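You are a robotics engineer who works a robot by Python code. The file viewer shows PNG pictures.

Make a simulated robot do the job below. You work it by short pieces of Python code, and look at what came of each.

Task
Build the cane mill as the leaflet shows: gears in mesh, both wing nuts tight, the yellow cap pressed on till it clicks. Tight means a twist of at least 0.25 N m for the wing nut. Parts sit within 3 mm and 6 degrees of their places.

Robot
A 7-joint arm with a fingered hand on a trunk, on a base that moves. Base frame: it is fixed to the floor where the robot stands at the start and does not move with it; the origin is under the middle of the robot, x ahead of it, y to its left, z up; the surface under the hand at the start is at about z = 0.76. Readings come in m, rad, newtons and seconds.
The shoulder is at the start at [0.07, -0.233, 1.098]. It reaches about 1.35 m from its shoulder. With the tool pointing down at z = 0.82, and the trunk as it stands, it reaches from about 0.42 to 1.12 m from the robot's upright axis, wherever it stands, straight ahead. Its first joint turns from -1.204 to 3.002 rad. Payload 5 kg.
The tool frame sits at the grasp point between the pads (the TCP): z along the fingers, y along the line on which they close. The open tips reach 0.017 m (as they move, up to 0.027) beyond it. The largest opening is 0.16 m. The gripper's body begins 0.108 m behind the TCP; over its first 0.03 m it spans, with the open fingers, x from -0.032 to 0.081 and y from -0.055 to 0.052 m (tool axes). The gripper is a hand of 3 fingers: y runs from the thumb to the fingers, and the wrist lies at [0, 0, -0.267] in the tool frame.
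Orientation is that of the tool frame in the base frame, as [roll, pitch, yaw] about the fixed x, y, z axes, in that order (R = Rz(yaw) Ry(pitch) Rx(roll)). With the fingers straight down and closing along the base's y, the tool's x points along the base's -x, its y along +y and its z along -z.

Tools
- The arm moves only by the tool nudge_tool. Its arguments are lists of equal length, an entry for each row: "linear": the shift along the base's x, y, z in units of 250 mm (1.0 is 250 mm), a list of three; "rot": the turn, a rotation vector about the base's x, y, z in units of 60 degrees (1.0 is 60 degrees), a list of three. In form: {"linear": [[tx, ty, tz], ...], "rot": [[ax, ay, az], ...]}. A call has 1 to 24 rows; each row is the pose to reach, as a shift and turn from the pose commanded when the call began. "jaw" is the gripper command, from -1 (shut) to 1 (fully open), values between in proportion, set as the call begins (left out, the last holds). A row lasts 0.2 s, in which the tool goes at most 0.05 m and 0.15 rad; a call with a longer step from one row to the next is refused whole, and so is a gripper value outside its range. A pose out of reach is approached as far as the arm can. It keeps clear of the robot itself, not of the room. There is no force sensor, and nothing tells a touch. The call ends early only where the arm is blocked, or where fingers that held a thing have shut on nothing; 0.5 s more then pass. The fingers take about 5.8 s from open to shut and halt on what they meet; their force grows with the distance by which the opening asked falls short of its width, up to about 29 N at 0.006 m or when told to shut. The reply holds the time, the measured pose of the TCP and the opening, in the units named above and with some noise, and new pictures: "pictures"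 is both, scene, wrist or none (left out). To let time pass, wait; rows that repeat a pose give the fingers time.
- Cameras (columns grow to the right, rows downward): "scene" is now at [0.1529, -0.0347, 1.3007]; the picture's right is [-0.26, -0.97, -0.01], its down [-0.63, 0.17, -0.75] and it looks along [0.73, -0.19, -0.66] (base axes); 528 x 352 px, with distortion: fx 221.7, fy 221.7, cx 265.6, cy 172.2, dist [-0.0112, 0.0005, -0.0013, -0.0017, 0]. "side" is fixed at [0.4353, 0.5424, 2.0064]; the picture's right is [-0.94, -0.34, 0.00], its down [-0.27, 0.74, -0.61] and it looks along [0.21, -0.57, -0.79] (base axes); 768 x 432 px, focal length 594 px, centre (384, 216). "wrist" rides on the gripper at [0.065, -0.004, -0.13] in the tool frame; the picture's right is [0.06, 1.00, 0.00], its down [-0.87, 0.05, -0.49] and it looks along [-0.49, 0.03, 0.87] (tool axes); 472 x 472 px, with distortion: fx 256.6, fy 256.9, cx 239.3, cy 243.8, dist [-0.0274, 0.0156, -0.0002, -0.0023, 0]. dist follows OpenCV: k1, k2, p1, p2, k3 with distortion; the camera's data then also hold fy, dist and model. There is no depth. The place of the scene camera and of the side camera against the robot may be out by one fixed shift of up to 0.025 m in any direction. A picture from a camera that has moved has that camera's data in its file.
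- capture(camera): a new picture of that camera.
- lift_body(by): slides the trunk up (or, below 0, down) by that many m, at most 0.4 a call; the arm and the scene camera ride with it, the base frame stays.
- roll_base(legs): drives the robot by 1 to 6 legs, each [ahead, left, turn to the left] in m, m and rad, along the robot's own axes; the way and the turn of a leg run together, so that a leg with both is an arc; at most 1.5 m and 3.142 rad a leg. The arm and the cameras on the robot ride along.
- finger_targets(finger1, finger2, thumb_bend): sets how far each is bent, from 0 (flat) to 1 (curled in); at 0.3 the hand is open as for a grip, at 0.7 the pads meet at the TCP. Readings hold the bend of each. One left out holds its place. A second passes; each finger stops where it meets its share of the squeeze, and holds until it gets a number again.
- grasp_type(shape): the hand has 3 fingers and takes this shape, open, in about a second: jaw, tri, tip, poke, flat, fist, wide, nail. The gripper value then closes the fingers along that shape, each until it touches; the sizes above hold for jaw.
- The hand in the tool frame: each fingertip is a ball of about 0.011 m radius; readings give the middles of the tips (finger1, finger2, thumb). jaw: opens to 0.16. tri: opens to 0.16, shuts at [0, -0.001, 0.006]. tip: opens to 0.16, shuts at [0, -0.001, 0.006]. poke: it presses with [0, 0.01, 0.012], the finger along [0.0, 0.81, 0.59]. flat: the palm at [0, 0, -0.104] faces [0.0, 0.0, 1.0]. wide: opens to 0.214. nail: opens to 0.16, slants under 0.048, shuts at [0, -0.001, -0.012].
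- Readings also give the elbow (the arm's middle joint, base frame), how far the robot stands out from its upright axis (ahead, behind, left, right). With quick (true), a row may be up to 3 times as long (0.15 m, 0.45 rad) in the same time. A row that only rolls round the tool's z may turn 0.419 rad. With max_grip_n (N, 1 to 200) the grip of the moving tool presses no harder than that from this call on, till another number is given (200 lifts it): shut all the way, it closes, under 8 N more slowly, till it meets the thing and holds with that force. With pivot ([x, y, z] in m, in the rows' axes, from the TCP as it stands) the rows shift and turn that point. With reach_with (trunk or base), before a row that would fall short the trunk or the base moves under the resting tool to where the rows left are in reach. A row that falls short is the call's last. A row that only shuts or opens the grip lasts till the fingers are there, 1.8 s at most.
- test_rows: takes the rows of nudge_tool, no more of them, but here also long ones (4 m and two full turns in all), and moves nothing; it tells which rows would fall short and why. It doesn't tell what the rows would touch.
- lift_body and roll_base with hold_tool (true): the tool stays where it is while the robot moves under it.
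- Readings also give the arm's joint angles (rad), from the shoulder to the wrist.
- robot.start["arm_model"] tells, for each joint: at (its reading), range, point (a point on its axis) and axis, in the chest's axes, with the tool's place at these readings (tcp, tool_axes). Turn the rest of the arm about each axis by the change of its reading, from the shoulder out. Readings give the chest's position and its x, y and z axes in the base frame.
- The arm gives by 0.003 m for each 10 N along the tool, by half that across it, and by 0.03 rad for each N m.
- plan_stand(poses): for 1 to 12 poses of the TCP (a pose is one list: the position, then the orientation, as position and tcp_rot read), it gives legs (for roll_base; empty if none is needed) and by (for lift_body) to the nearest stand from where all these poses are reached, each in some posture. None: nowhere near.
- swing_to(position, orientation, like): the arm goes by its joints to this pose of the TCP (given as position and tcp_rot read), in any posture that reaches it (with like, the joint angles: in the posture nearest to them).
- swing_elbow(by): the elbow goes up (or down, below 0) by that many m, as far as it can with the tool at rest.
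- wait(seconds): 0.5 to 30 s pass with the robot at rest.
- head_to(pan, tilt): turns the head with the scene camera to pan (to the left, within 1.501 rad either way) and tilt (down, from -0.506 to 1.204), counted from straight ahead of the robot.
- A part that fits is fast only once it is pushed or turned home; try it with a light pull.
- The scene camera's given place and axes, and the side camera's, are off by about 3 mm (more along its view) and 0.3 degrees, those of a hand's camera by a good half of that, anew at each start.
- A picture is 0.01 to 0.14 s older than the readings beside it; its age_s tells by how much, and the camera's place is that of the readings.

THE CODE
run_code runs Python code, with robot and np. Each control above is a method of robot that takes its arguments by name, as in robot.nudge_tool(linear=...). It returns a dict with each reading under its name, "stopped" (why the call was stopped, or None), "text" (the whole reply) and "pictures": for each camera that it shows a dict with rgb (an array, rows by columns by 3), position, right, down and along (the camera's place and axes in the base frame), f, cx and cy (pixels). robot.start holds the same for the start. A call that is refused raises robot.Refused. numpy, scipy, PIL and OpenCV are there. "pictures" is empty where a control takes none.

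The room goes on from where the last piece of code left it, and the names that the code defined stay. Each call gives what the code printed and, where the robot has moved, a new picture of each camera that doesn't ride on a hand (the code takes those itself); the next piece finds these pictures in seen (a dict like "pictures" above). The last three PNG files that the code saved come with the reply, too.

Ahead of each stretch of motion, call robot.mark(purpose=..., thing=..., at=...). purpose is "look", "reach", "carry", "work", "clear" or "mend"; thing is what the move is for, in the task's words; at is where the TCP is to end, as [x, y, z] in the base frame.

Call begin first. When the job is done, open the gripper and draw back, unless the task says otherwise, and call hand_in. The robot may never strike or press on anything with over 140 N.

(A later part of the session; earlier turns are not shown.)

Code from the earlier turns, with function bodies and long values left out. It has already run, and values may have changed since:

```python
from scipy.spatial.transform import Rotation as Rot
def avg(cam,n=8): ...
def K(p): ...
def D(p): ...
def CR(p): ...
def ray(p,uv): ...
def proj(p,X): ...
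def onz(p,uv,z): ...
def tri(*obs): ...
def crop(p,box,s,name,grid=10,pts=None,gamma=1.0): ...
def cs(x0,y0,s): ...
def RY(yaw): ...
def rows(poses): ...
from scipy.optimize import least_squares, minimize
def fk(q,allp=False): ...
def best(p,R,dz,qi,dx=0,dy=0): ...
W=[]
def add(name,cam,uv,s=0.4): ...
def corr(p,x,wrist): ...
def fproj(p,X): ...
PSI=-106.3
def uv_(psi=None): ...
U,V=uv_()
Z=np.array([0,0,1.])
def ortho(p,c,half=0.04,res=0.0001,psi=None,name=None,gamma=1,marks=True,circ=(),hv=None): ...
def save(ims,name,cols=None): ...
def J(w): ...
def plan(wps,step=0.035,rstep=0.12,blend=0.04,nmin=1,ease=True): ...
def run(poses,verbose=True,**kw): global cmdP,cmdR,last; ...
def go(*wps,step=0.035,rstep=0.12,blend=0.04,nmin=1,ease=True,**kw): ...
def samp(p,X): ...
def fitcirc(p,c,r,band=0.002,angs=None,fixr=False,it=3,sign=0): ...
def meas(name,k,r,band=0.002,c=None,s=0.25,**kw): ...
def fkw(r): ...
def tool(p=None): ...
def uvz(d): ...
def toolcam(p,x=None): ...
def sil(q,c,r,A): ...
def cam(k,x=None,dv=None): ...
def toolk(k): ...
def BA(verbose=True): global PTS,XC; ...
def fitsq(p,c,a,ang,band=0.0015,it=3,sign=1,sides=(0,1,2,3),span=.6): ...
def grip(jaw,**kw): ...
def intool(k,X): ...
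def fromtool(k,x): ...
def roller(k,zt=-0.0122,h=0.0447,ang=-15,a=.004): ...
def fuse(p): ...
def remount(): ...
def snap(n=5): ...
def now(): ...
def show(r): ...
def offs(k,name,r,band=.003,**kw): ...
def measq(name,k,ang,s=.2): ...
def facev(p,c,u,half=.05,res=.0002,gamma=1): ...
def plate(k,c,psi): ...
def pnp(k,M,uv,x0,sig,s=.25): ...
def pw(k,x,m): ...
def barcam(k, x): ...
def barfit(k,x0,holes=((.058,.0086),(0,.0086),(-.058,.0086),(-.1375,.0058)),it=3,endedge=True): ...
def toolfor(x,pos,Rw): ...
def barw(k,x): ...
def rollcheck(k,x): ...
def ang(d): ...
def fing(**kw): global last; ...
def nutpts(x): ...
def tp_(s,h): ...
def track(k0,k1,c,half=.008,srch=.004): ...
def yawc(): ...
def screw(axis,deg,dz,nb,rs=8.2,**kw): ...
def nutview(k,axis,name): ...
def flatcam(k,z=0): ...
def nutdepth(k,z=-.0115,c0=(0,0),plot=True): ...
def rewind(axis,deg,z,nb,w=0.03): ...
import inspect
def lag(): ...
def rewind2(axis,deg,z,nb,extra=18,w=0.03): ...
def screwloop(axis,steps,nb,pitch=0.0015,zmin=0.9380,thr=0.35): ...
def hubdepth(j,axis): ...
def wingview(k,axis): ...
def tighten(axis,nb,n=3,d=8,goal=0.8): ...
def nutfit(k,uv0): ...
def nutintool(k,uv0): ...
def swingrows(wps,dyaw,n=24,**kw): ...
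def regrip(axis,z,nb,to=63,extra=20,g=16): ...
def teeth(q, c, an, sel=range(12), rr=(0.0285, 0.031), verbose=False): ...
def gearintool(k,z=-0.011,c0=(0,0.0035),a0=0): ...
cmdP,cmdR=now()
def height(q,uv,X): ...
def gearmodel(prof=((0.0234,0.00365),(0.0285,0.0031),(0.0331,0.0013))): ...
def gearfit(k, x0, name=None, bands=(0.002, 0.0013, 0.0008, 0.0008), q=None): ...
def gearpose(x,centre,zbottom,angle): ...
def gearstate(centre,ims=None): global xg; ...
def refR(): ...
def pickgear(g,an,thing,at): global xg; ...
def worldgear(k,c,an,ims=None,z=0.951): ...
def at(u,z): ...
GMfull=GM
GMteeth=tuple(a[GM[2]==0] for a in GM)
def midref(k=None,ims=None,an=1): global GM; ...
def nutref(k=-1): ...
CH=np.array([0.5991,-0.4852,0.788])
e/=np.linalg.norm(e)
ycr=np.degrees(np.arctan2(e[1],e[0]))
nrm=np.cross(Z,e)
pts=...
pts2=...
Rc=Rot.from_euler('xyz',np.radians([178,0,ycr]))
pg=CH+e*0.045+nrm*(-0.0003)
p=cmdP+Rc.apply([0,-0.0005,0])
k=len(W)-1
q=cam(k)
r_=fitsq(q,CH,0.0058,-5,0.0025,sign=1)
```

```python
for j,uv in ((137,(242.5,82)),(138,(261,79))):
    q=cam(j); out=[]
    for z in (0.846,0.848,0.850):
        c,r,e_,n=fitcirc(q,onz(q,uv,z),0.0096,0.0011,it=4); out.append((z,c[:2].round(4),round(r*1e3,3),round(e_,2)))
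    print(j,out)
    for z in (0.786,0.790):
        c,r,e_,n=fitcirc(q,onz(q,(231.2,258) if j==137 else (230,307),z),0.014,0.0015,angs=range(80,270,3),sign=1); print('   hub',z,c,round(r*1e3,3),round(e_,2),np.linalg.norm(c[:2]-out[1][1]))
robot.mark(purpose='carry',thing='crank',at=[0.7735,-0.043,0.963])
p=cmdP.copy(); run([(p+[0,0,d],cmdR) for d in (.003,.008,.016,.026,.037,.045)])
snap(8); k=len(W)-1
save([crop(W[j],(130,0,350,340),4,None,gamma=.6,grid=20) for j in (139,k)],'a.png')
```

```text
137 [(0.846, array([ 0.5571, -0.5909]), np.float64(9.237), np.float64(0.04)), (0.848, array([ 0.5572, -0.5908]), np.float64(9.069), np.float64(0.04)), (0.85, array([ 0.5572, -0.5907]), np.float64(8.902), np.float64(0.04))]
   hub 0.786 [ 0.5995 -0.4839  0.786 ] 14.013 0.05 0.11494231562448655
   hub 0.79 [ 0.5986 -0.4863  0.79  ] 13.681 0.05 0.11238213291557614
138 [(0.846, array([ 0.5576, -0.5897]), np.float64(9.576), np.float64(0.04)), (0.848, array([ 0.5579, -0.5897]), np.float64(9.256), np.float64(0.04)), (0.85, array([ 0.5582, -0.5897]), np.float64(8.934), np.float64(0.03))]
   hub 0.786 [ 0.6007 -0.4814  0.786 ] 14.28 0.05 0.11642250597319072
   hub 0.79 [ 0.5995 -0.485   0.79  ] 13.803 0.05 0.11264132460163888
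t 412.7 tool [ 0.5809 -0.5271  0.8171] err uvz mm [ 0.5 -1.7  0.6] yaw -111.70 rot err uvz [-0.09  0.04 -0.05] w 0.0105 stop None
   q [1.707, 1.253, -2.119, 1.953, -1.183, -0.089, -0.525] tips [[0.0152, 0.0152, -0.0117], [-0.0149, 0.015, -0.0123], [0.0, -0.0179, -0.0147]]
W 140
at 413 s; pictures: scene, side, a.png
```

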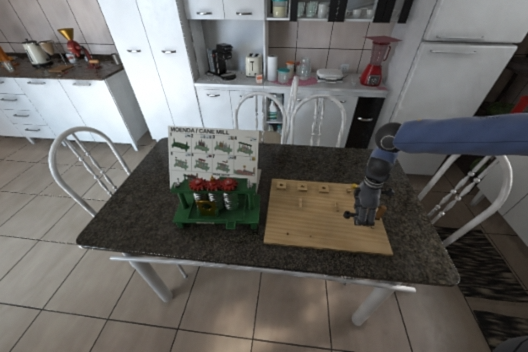

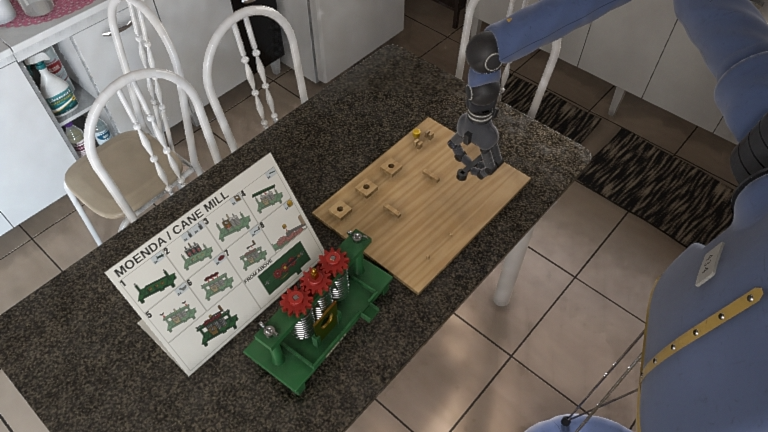

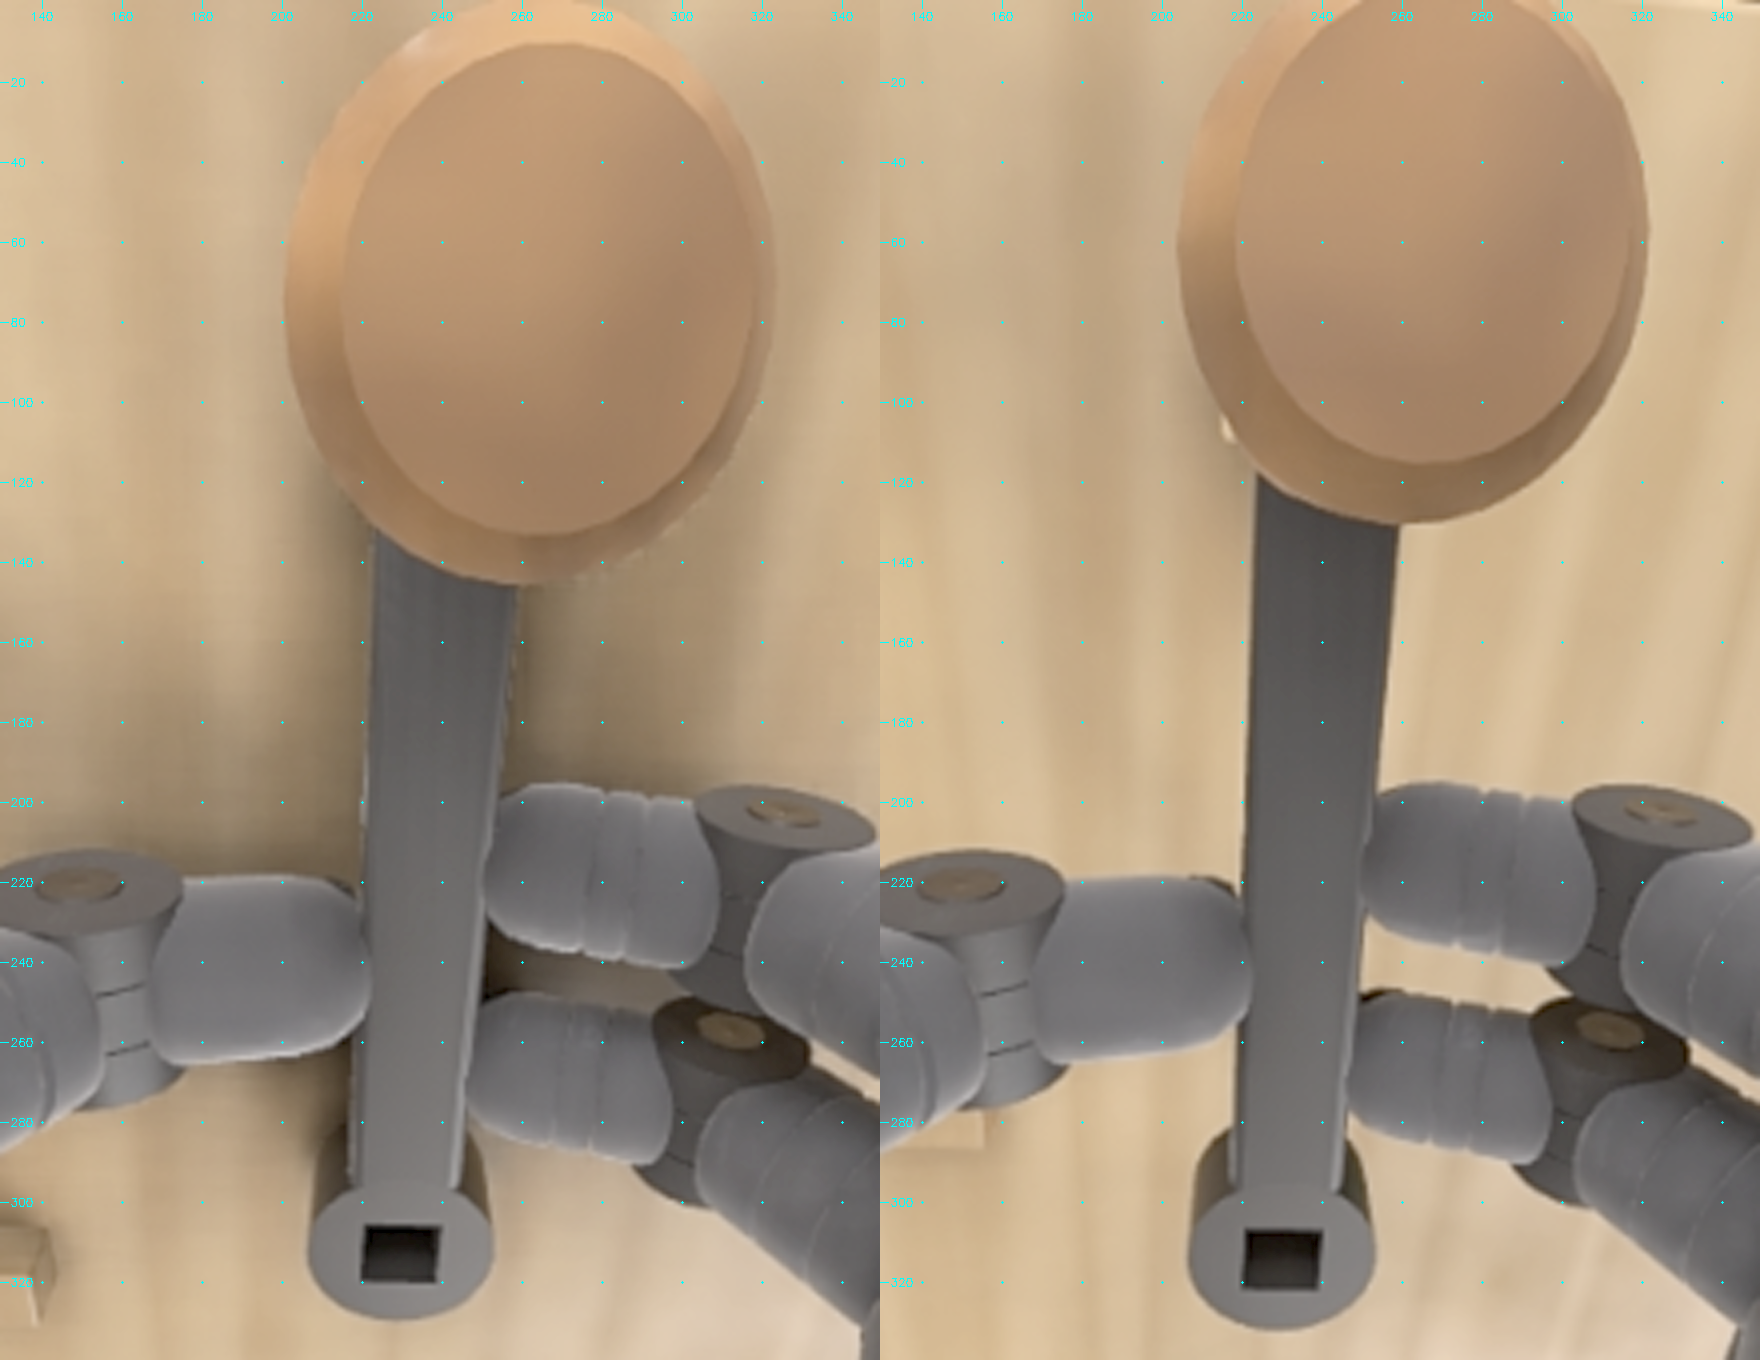

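```python
def crankmodel():
    P=[];N=[]
    for i in range(4):
        a=np.radians(90*i+0.5); e1=np.array([np.cos(a),np.sin(a),0]); e2=np.array([-np.sin(a),np.cos(a),0])
        for t in np.linspace(-.004,.004,7): P.append(e1*.00577+e2*t); N.append(e1)
    for a in np.radians(np.arange(85,276,6)): n=np.array([np.cos(a),np.sin(a),0]); P.append(n*.0138); N.append(n)
    for a in np.radians(np.arange(50,311,6)): n=np.array([np.cos(a),np.sin(a),0]); P.append(n*.00892+[.1129,0,-.0605]); N.append(n)
    for x in np.r_[np.linspace(.072,.094,10)]:
        for s in (-1,1): P.append([x,s*.0077,.0015]); N.append([0,s,0])
    return np.array(P),np.array(N,float)
CM=crankmodel()
def edgefit(k,model,x0,ims=None,bands=(.0012,.0008,.0006,.0006),box=(170,0,330,330),s=4):
    q=toolcam(W[k]); P,N=model; x=np.array(x0,float)
    for b in bands:
        R=Rot.from_rotvec(x[3:]); X=R.apply(P)+x[:3]; n=R.apply(N); t=np.linspace(-b,b,41)
        S=samp(q,X[:,None]+t[None,:,None]*n[:,None]); Gd=np.linalg.norm(np.gradient(S,axis=1),axis=2); j=Gd.argmax(1); uv=fproj(q,X)
        ok=(j>0)&(j<40)&(uv[:,1]>5)
        E=fproj(q,(X+t[j][:,None]*n)[ok]); T=np.cross(N,[0,0,1.])[ok]
        def f(x):
            R=Rot.from_rotvec(x[3:]); a=fproj(q,R.apply(P[ok])+x[:3]); d=fproj(q,R.apply(P[ok]+T*1e-4)+x[:3])-a; d/=np.linalg.norm(d,axis=1)[:,None]
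            return (E-a)[:,0]*d[:,1]-(E-a)[:,1]*d[:,0]
        so=least_squares(f,x,loss='cauchy',f_scale=.4,x_scale=[1e-3]*3+[.03]*3); x=so.x
    R=Rot.from_rotvec(x[3:]); print(k,'origin mm',(x[:3]*1e3).round(2),'xyz deg',np.degrees(R.as_euler('zyx'))[::-1].round(2),'n',ok.sum(),'/',len(P),'med',np.median(abs(so.fun)).round(2))
    if ims is not None: ims.append(crop(W[k],box,s,None,gamma=.6,grid=20,pts=fproj(q,R.apply(P)+x[:3])))
    return x
def crankinit(k,hub,hbot,hleft,hright):
    q=toolcam(W[k]); P=np.array([[0,0,0],[.1129-.00892,0,-.0605],[.1129,-.00892,-.0605],[.1129,.00892,-.0605]])
    def f(x):
        uv=fproj(q,Rot.from_rotvec(x[3:]).apply(P)+x[:3]); return np.r_[uv[0]-hub,uv[1,1]-hbot,uv[2,0]-hleft,uv[3,0]-hright,x[5]*100]
    return least_squares(f,[-.046,-.0014,-.016,0,0,0],x_scale=[1e-3]*3+[.03]*3).x
ims=[]
x138=edgefit(138,CM,crankinit(138,(230,307),133,213,309),ims)
x139=edgefit(139,CM,crankinit(139,(229.7,312.7),133,215,318),ims)
xc=edgefit(140,CM,crankinit(140,(229.7,314.3),115.3,218,317),ims)
for j,x in ((138,x138),(139,x139),(140,xc)): print(np.degrees((toolk(j)[1]*Rot.from_rotvec(x[3:])).as_euler('xyz')),fromtool(j,x[:3]))
save(ims,'a.png')
```

```text
138 origin mm [-44.95  -1.38 -14.44] xyz deg [ 2.09 -0.09 -0.04] n 122 / 124 med 0.15
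139 origin mm [-45.24  -1.48 -19.1 ] xyz deg [ 2.07 -0.73  0.35] n 124 / 124 med 0.14
140 origin mm [-44.94  -1.22 -20.61] xyz deg [ 2.7  -3.37  0.17] n 120 / 124 med 0.13
[ 179.9209   -0.007  -111.598 ] [ 0.5996 -0.4847  0.7896]
[ 179.9821    0.6788 -112.0677] [ 0.5994 -0.4853  0.7909]
[-179.398     3.4054 -111.8349] [ 0.5994 -0.4861  0.8376]
at 413 s; pictures: a.png
```

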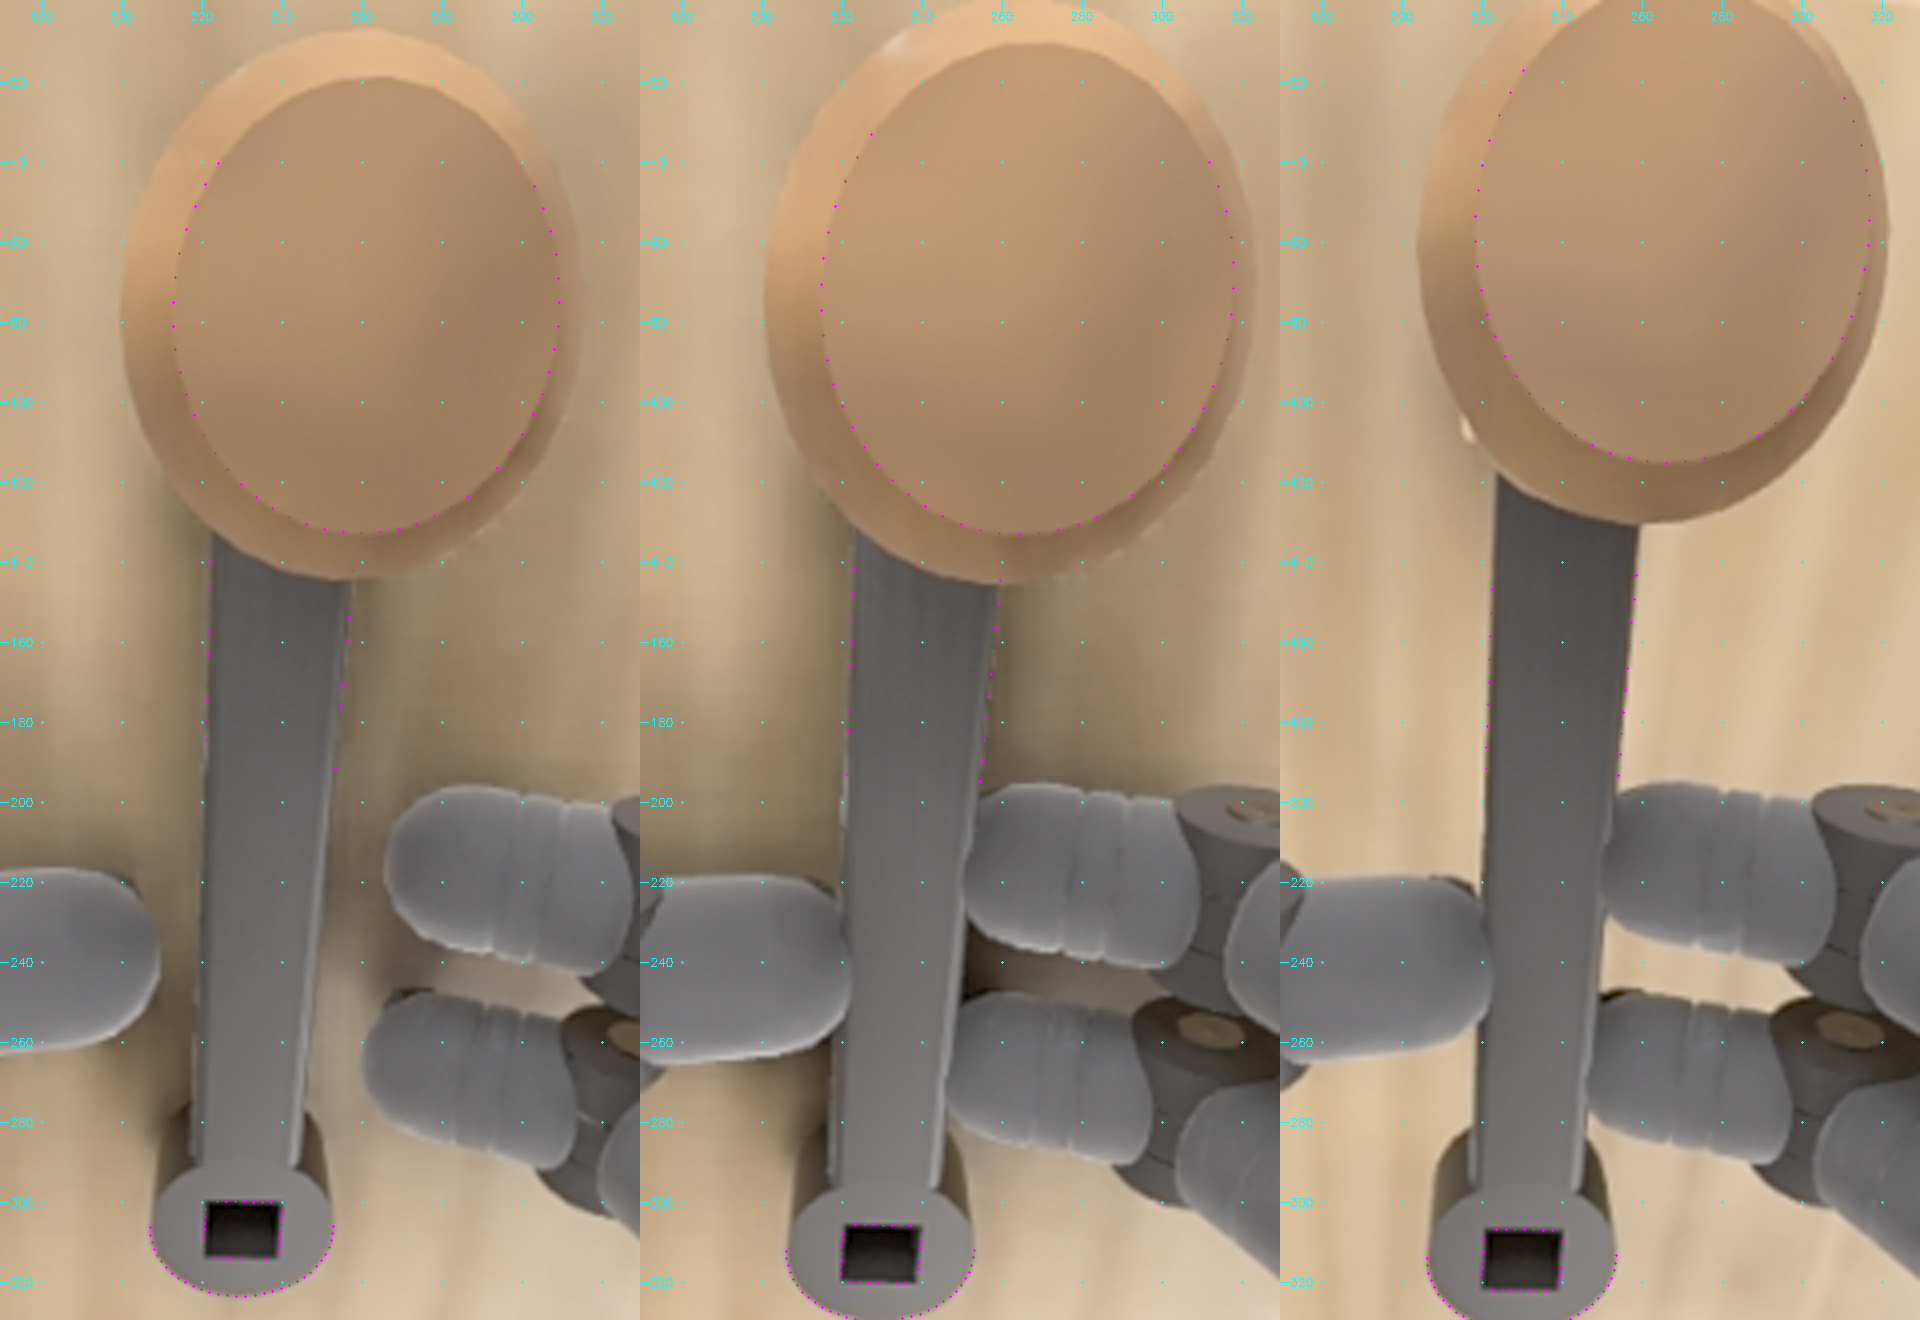

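```python
HH=0.0195
def crankpose(x,centre,zbottom,angle):
    R=RY(PSI+angle)*Rot.from_rotvec(x[3:]).inv(); return np.array([centre[0],centre[1],zbottom+HH])-R.apply(x[:3]),R
def crankstate(ims=None,newsnap=True):
    global xc
    if newsnap: snap(6)
    k=len(W)-1; xc=edgefit(k,CM,xc,ims,bands=(.0012,.0012,.0008,.0006,.0006),box=(160,0,330,350)); P_,R_=toolk(k); Rw=R_*Rot.from_rotvec(xc[3:])
    b=P_+R_.apply(xc[:3])+Rw.apply([0,0,HH]); ax=Rw.apply([1,0,0]); up=Rw.apply([0,0,-1])
    d=b-PTS['b2']*[1,1,0]; print('hub bottom U,V mm',(uvz(d)[:2]*1e3).round(2),'z %.4f'%b[2],'angle %.1f'%np.degrees(np.arctan2(ax@V,ax@U)),'lean U,V deg',np.degrees(uvz(up)[:2]).round(1)); return d
M=PTS['b2']+U*0.0007+V*0.0007
p1,R1=crankpose(xc,M,0.999,0.7); print(p1,np.degrees(R1.as_euler('xyz')))
go(((0.60,-0.47,0.90),R1),(at(.17,1.015),R1),(at(0,1.012),None),(p1,None),step=0.036,blend=0.04)
ims=[]; d=crankstate(ims); o=midref(ims=ims); print('rel',uvz(d-o)[:2]*1e3); save(ims,'a.png')
```

```text
[ 0.773  -0.0424  1.0007] [ 177.2964   -3.3716 -105.433 ]
t 417.1 tool [ 0.7724 -0.0419  1.0002] err uvz mm [-0.4 -0.7 -0.5] yaw -105.50 rot err uvz [ 0.07  0.08 -0.06] w 0.0104 stop None
   q [1.897, 0.323, -2.033, 1.677, -1.246, 0.312, 0.019] tips [[0.0152, 0.0152, -0.0117], [-0.0149, 0.015, -0.0123], [0.0, -0.0179, -0.0147]]
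W 141
141 origin mm [-44.45  -1.31 -20.  ] xyz deg [ 2.53 -1.16  0.08] n 118 / 124 med 0.25
hub bottom U,V mm [1.63 0.05] z 0.9980 angle 0.7 lean U,V deg [-2.1  0.1]
141 gear face mm [-49.55  -4.42  47.71] xyz deg [ 5.65 -2.62  0.95] n 30 med 0.19
  world: off [-0.29  0.05 -1.45] at z [0.53 0.12] angle -0.0 lean [-0.6 -3. ]
rel [ 1.102  -0.0654]
at 417 s; pictures: scene, side, a.png
```

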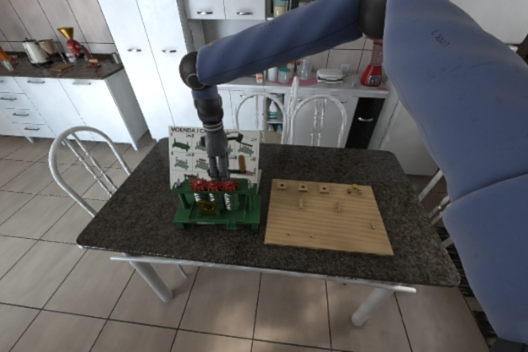

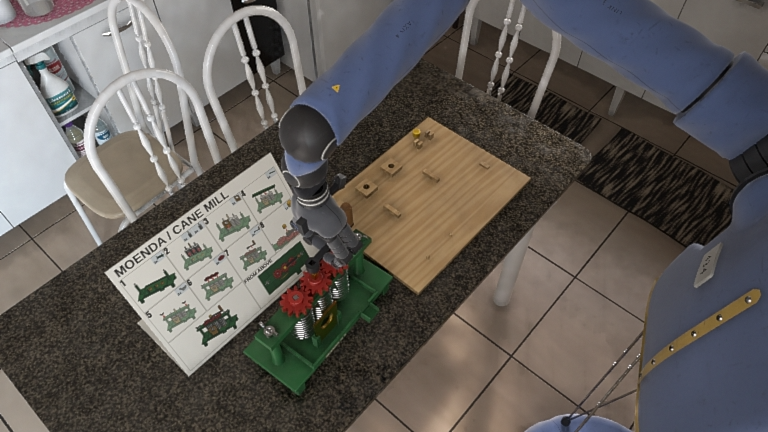

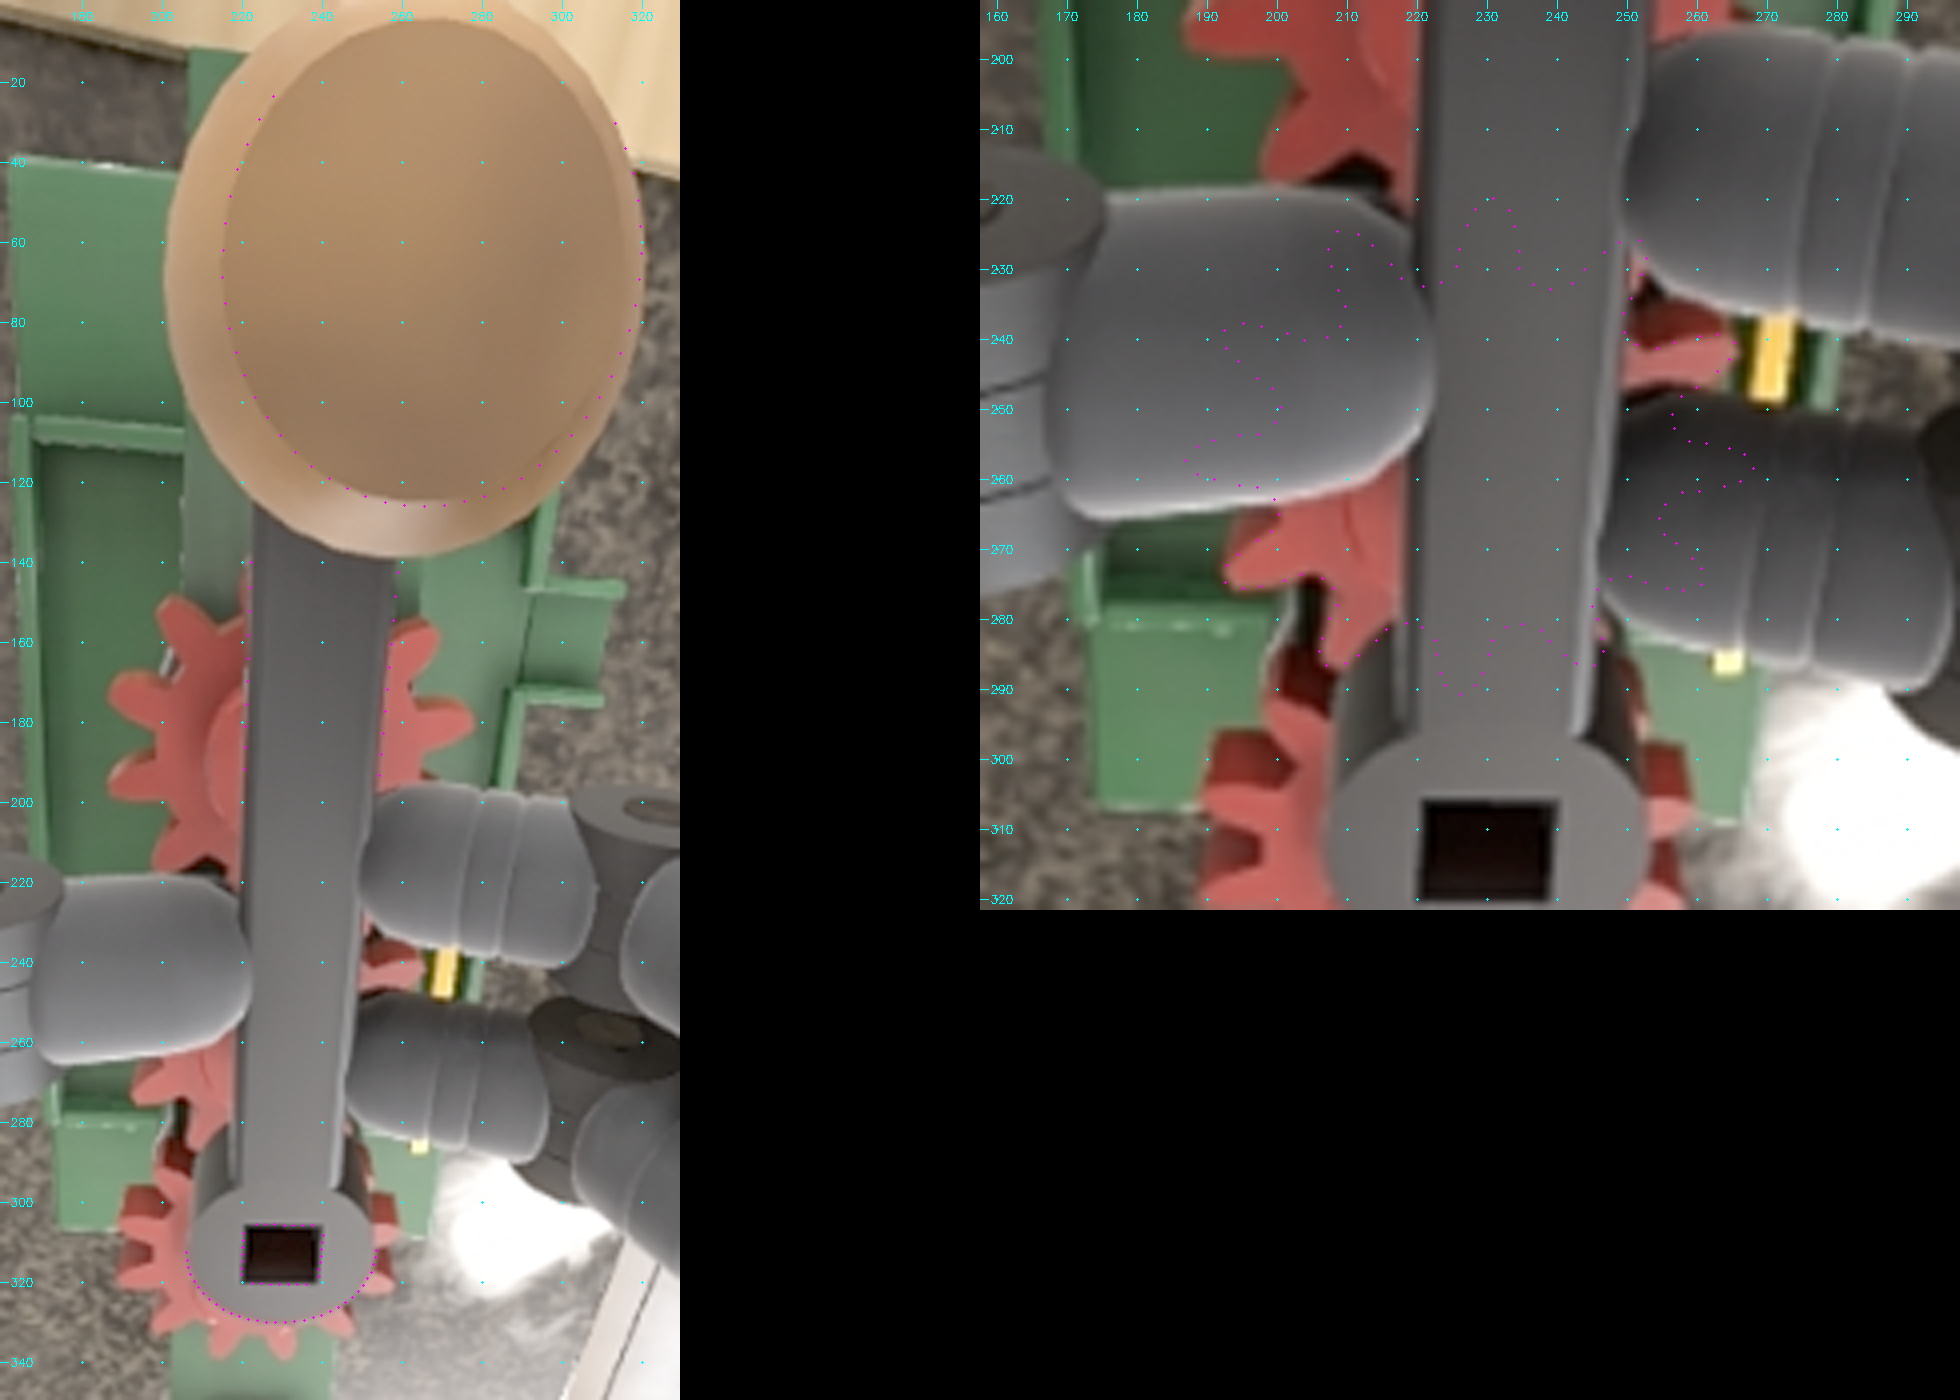

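```python
GW=[]
for nm,an in (('b1',-15.5),('b2',1.0),('b3',14.3)):
    GM=GMteeth; j=136; P_,R_=toolk(j); c=PTS[nm]
    x=gearfit(j,np.r_[R_.inv().apply(np.array([c[0],c[1],.952])+U*.0008+V*.0007-P_),(R_.inv()*RY(PSI+an)).as_rotvec()]); GM=GMfull
    X=onz(cam(j),fproj(cam(j),[P_+R_.apply(x[:3])])[0],.9518); ax=(R_*Rot.from_rotvec(x[3:])).apply([1,0,0]); a_=np.degrees(np.arctan2(ax@V,ax@U)); print(nm,uvz(X-c)*1e3,a_); GW.append((X,a_))
C0g=GW[1][0]; R0g=RY(PSI)
TM=(np.vstack([R0g.inv().apply(RY(PSI+a_).apply(GMteeth[0])+X-C0g) for X,a_ in GW]),np.vstack([R0g.inv().apply(RY(PSI+a_).apply(GMteeth[1])) for X,a_ in GW]))
def trainref(k=-1,ims=None):
    k=k%len(W); q=cam(k); P=R0g.apply(TM[0])+C0g; N=R0g.apply(TM[1]); x=np.zeros(3)
    for b in (.002,.0015,.001,.0008):
        X=P+x; t=np.linspace(-b,b,41); S=np.clip(samp(q,X[:,None]+t[None,:,None]*N[:,None]),0,1); Gd=np.linalg.norm(np.gradient(S,axis=1),axis=2)/(t[1]-t[0])/1e3/np.linalg.norm(S,axis=2).mean(1)[:,None]; j=Gd.argmax(1)
        red=(S[:,0,0]>1.5*S[:,0,1]); grey=(np.abs(S[...,0]-S[...,2])<0.15*S[...,0])&(np.abs(S[...,0]-S[...,1])<0.15*S[...,0])&(S[...,0]>.12)
        ok=(j>0)&(j<40)&red&~grey.any(1)&(Gd.max(1)>.15); E=fproj(q,(X+t[j][:,None]*N)[ok]); T=np.cross(N,Z)[ok]
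        def f(x):
            a=fproj(q,P[ok]+x); d=fproj(q,P[ok]+T*1e-4+x)-a; d/=np.linalg.norm(d,axis=1)[:,None]; return (E-a)[:,0]*d[:,1]-(E-a)[:,1]*d[:,0]
        so=least_squares(f,x,loss='cauchy',f_scale=.3,x_scale=1e-3); x=so.x
    c=C0g+x; print('  gear train: middle face at U,V',(uvz(c-PTS['b2'])[:2]*1e3).round(2),'z %.4f'%c[2],'n',ok.sum(),'med %.2f'%np.median(abs(so.fun))); return c-PTS['b2']*[1,1,0]
xc=crankinit(141,(230,313),124.3,216,316); ims=[]; xc=edgefit(141,CM,xc,ims,bands=(.0006,.0005,.0005))
src=inspect.getsource(crankstate).replace("bands=(.0012,.0012,.0008,.0006,.0006)","bands=(.0006,.0006,.0005,.0005,.0005)"); exec(src)
d=crankstate(newsnap=False); o=trainref(); print('rel',uvz(d-o)*1e3); save(ims,'a.png')
```

```text
136 gear face mm [-117.12    1.18   44.94] xyz deg [-5.27 -0.97 15.99] n 117 med 0.14
b1 [  0.4579   1.153  123.7879] -15.348865166641923
136 gear face mm [-58.26   2.26  45.27] xyz deg [-5.36 -0.91 -0.31] n 117 med 0.09
b2 [  0.8704   0.7289 123.7976] 0.9545797715462697
136 gear face mm [-1.24  2.51 46.33] xyz deg [ -5.17  -0.68 -13.64] n 123 med 0.1
b3 [  0.0412   1.1551 123.8023] 14.287949848366146
141 origin mm [-45.11  -1.33 -19.31] xyz deg [ 2.31 -1.85  0.13] n 121 / 124 med 0.15
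141 origin mm [-45.11  -1.33 -19.31] xyz deg [ 2.31 -1.85  0.13] n 120 / 124 med 0.14
hub bottom U,V mm [ 0.77 -0.05] z 0.9973 angle 0.7 lean U,V deg [-1.4  0.3]
  gear train: middle face at U,V [0.77 0.16] z 0.9519 n 150 med 0.17
rel [ 0.0014 -0.2072 45.4336]
at 417 s; pictures: a.png
```

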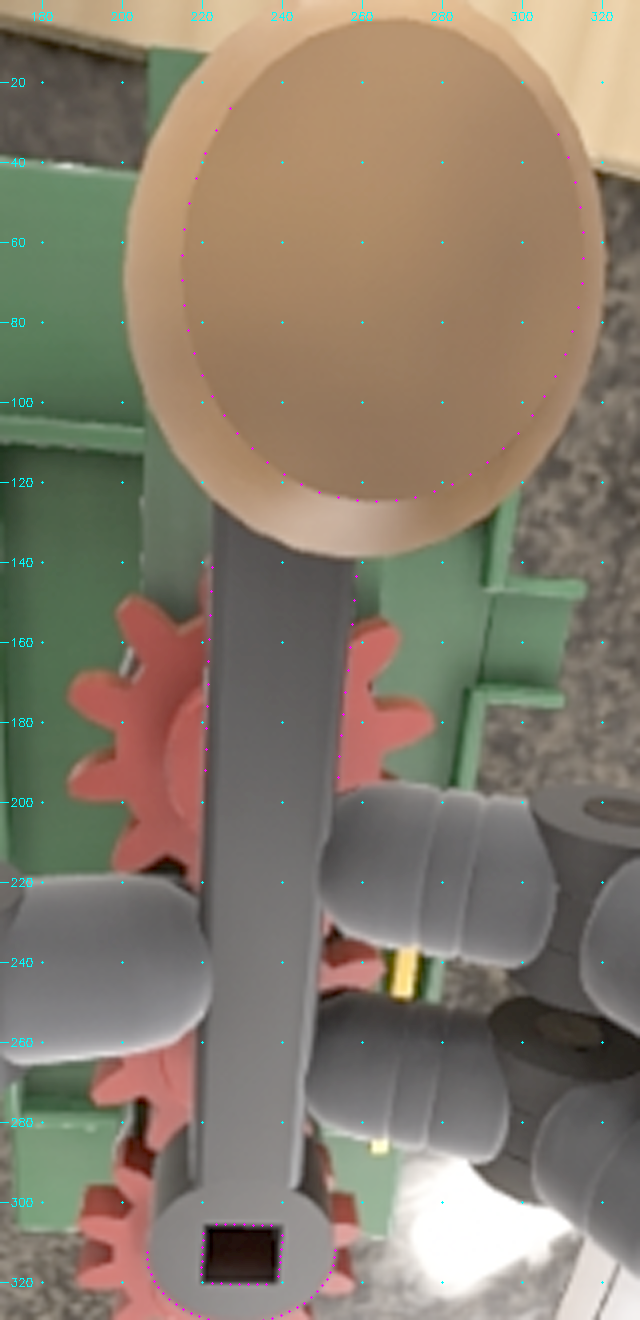

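```python
p1,R1=crankpose(xc,M,0.983,0.7)
go((p1+[0,0,.010],R1),(p1,None),step=0.004,blend=0.002)
ims=[]; d=crankstate(ims); o=trainref(); print('rel',uvz(d-o)*1e3); save(ims,'a.png')
```

```text
t 418.5 tool [ 0.7718 -0.0428  0.9859] err uvz mm [ 1.  -1.1  1.2] yaw -105.45 rot err uvz [-0.17  0.07  0.02] w 0.0104 stop None
   q [1.876, 0.34, -2.032, 1.689, -1.216, 0.283, 0.021] tips [[0.0152, 0.0152, -0.0117], [-0.0149, 0.015, -0.0123], [0.0, -0.0179, -0.0147]]
W 142
142 origin mm [-45.12  -1.32 -19.36] xyz deg [ 2.41 -1.85  0.07] n 124 / 124 med 0.17
hub bottom U,V mm [ 1.71 -0.41] z 0.9843 angle 0.8 lean U,V deg [0.1 0.1]
  gear train: middle face at U,V [1.47 0.13] z 0.9525 n 139 med 0.16
rel [ 0.2383 -0.5352 31.7766]
at 419 s; pictures: scene, side, a.png
```

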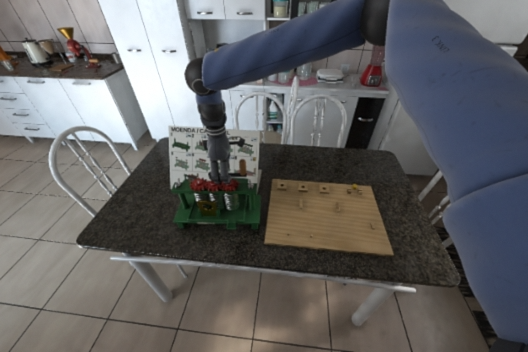

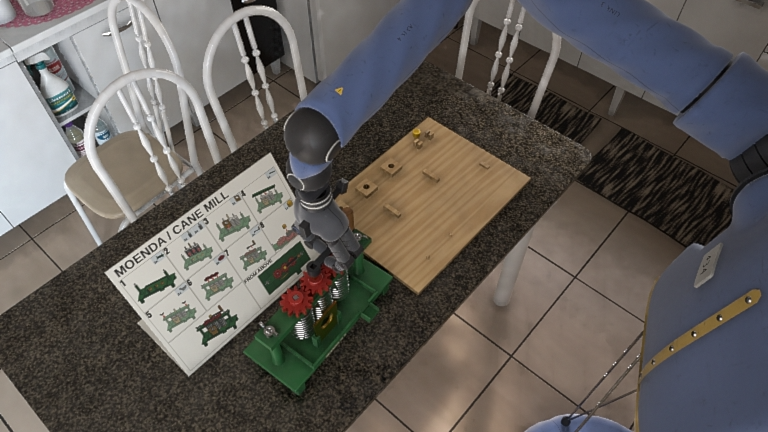

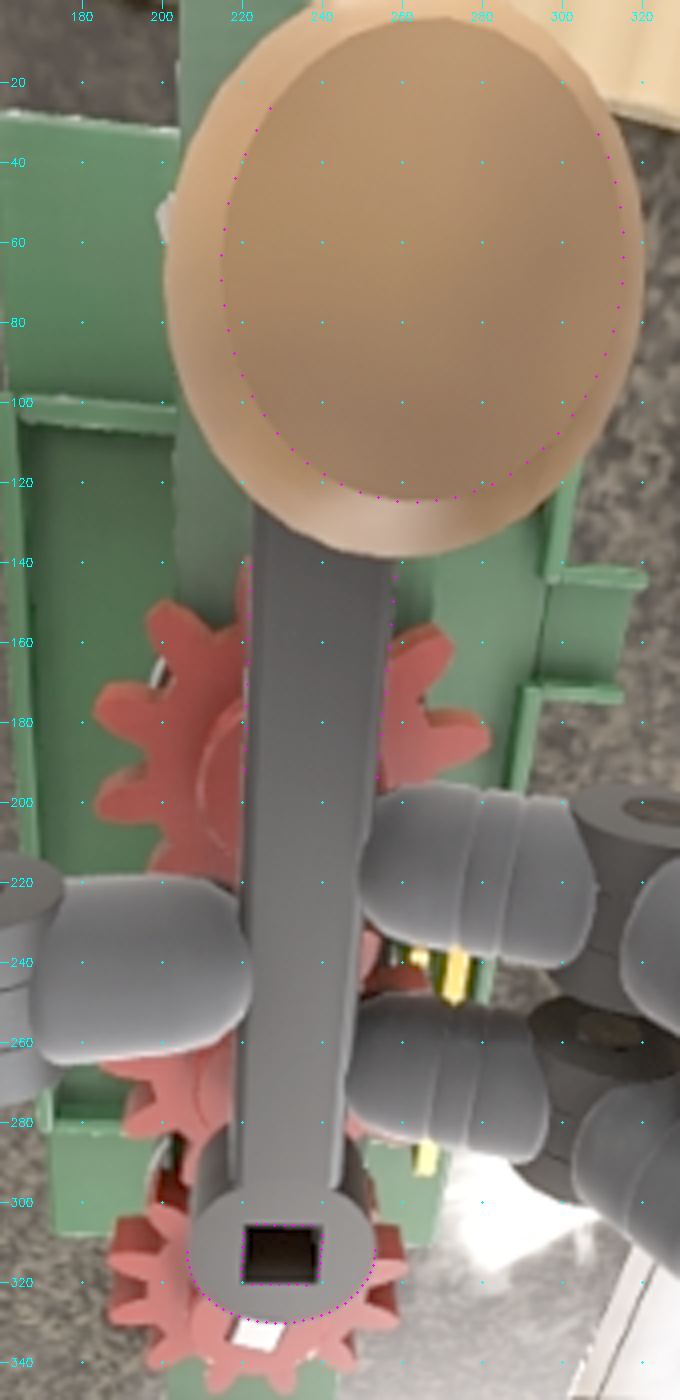

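```python
p=cmdP-U*0.0001+V*0.0003
run([(p+[0,0,-d],cmdR) for d in (0.001,0.0025,0.004,0.006,0.008,0.0095)])
ims=[]; d=crankstate(ims); o=trainref(); print('rel',uvz(d-o)*1e3); save(ims+[crop(W[-1],(200,285,260,345),14,None,gamma=.6)],'a.png')
```

```text
t 420.2 tool [ 0.7725 -0.0424  0.9763] err uvz mm [ 0.6 -0.9  1.1] yaw -105.46 rot err uvz [-0.22  0.09  0.  ] w 0.0104 stop None
   q [1.864, 0.339, -2.035, 1.686, -1.211, 0.272, 0.019] tips [[0.0152, 0.0152, -0.0117], [-0.0149, 0.015, -0.0123], [0.0, -0.0179, -0.0147]]
W 143
143 origin mm [-45.12  -1.41 -19.28] xyz deg [ 2.25 -1.75  0.22] n 117 / 124 med 0.16
hub bottom U,V mm [1.25 0.18] z 0.9746 angle 0.6 lean U,V deg [-0.   0.3]
  gear train: middle face at U,V [1.48 0.34] z 0.9525 n 131 med 0.20
rel [-0.2331 -0.1634 22.0623]
at 420 s; pictures: scene, side, a.png
```

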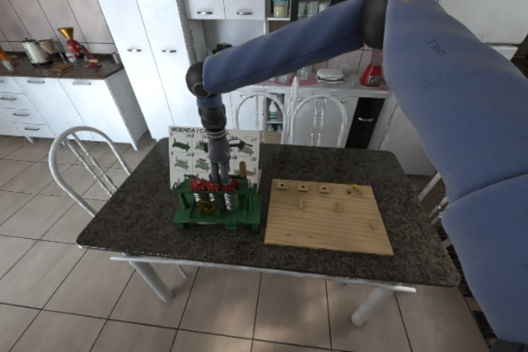

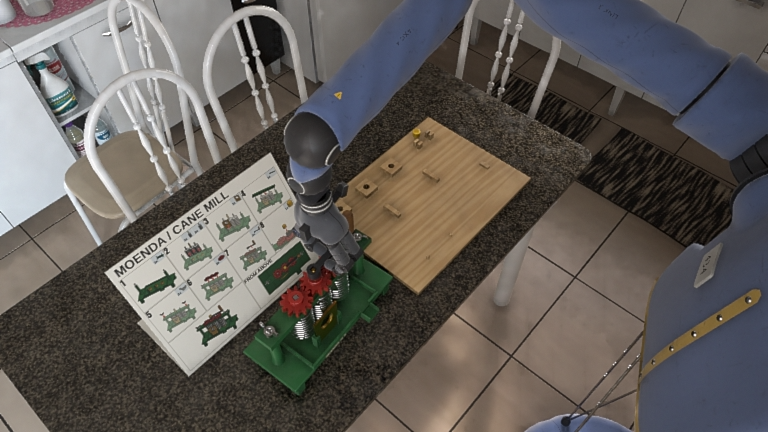

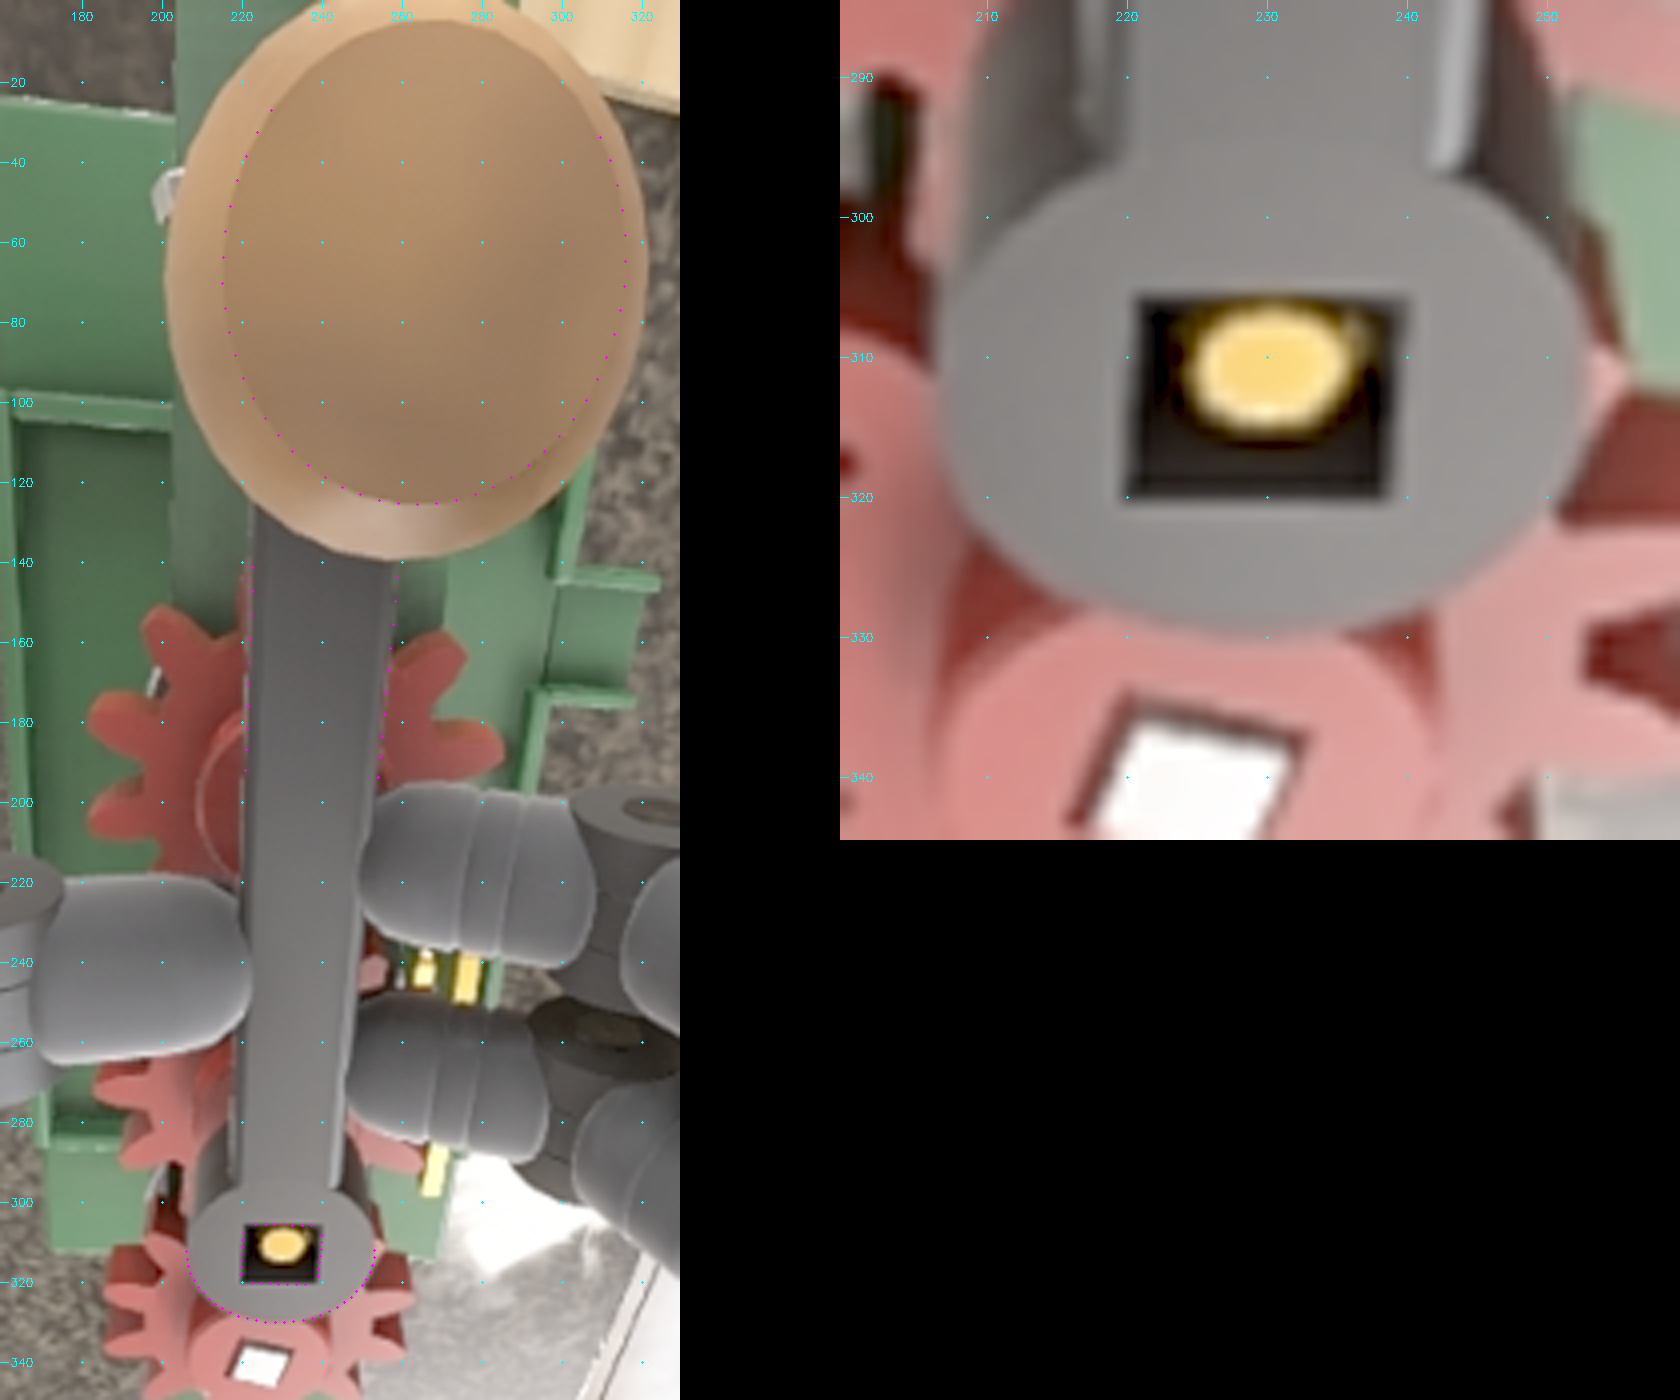

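```python
p=cmdP.copy()
run([(p+[0,0,-d],cmdR) for d in (0.0015,0.004,0.007,0.010,0.012,0.0132)])
ims=[]; d=crankstate(ims); o=trainref(); print('rel',uvz(d-o)*1e3); save(ims+[crop(W[-1],(200,285,260,345),14,None,gamma=.6)],'a.png')
```

```text
t 421.7 tool [ 0.7732 -0.0423  0.9628] err uvz mm [ 0.2 -0.2  0.8] yaw -105.50 rot err uvz [-0.18  0.1  -0.04] w 0.0104 stop None
   q [1.847, 0.339, -2.039, 1.681, -1.203, 0.257, 0.017] tips [[0.0152, 0.0152, -0.0117], [-0.0149, 0.015, -0.0123], [0.0, -0.0179, -0.0147]]
W 144
144 origin mm [-44.3   -1.2  -21.01] xyz deg [ 2.64 -1.68 -0.12] n 106 / 124 med 0.3
hub bottom U,V mm [1.66 0.89] z 0.9629 angle 0.9 lean U,V deg [-0.1 -0.2]
  gear train: middle face at U,V [0.59 0.6 ] z 0.9524 n 128 med 0.18
rel [ 1.072   0.2844 10.4838]
at 422 s; pictures: scene, side, a.png
```

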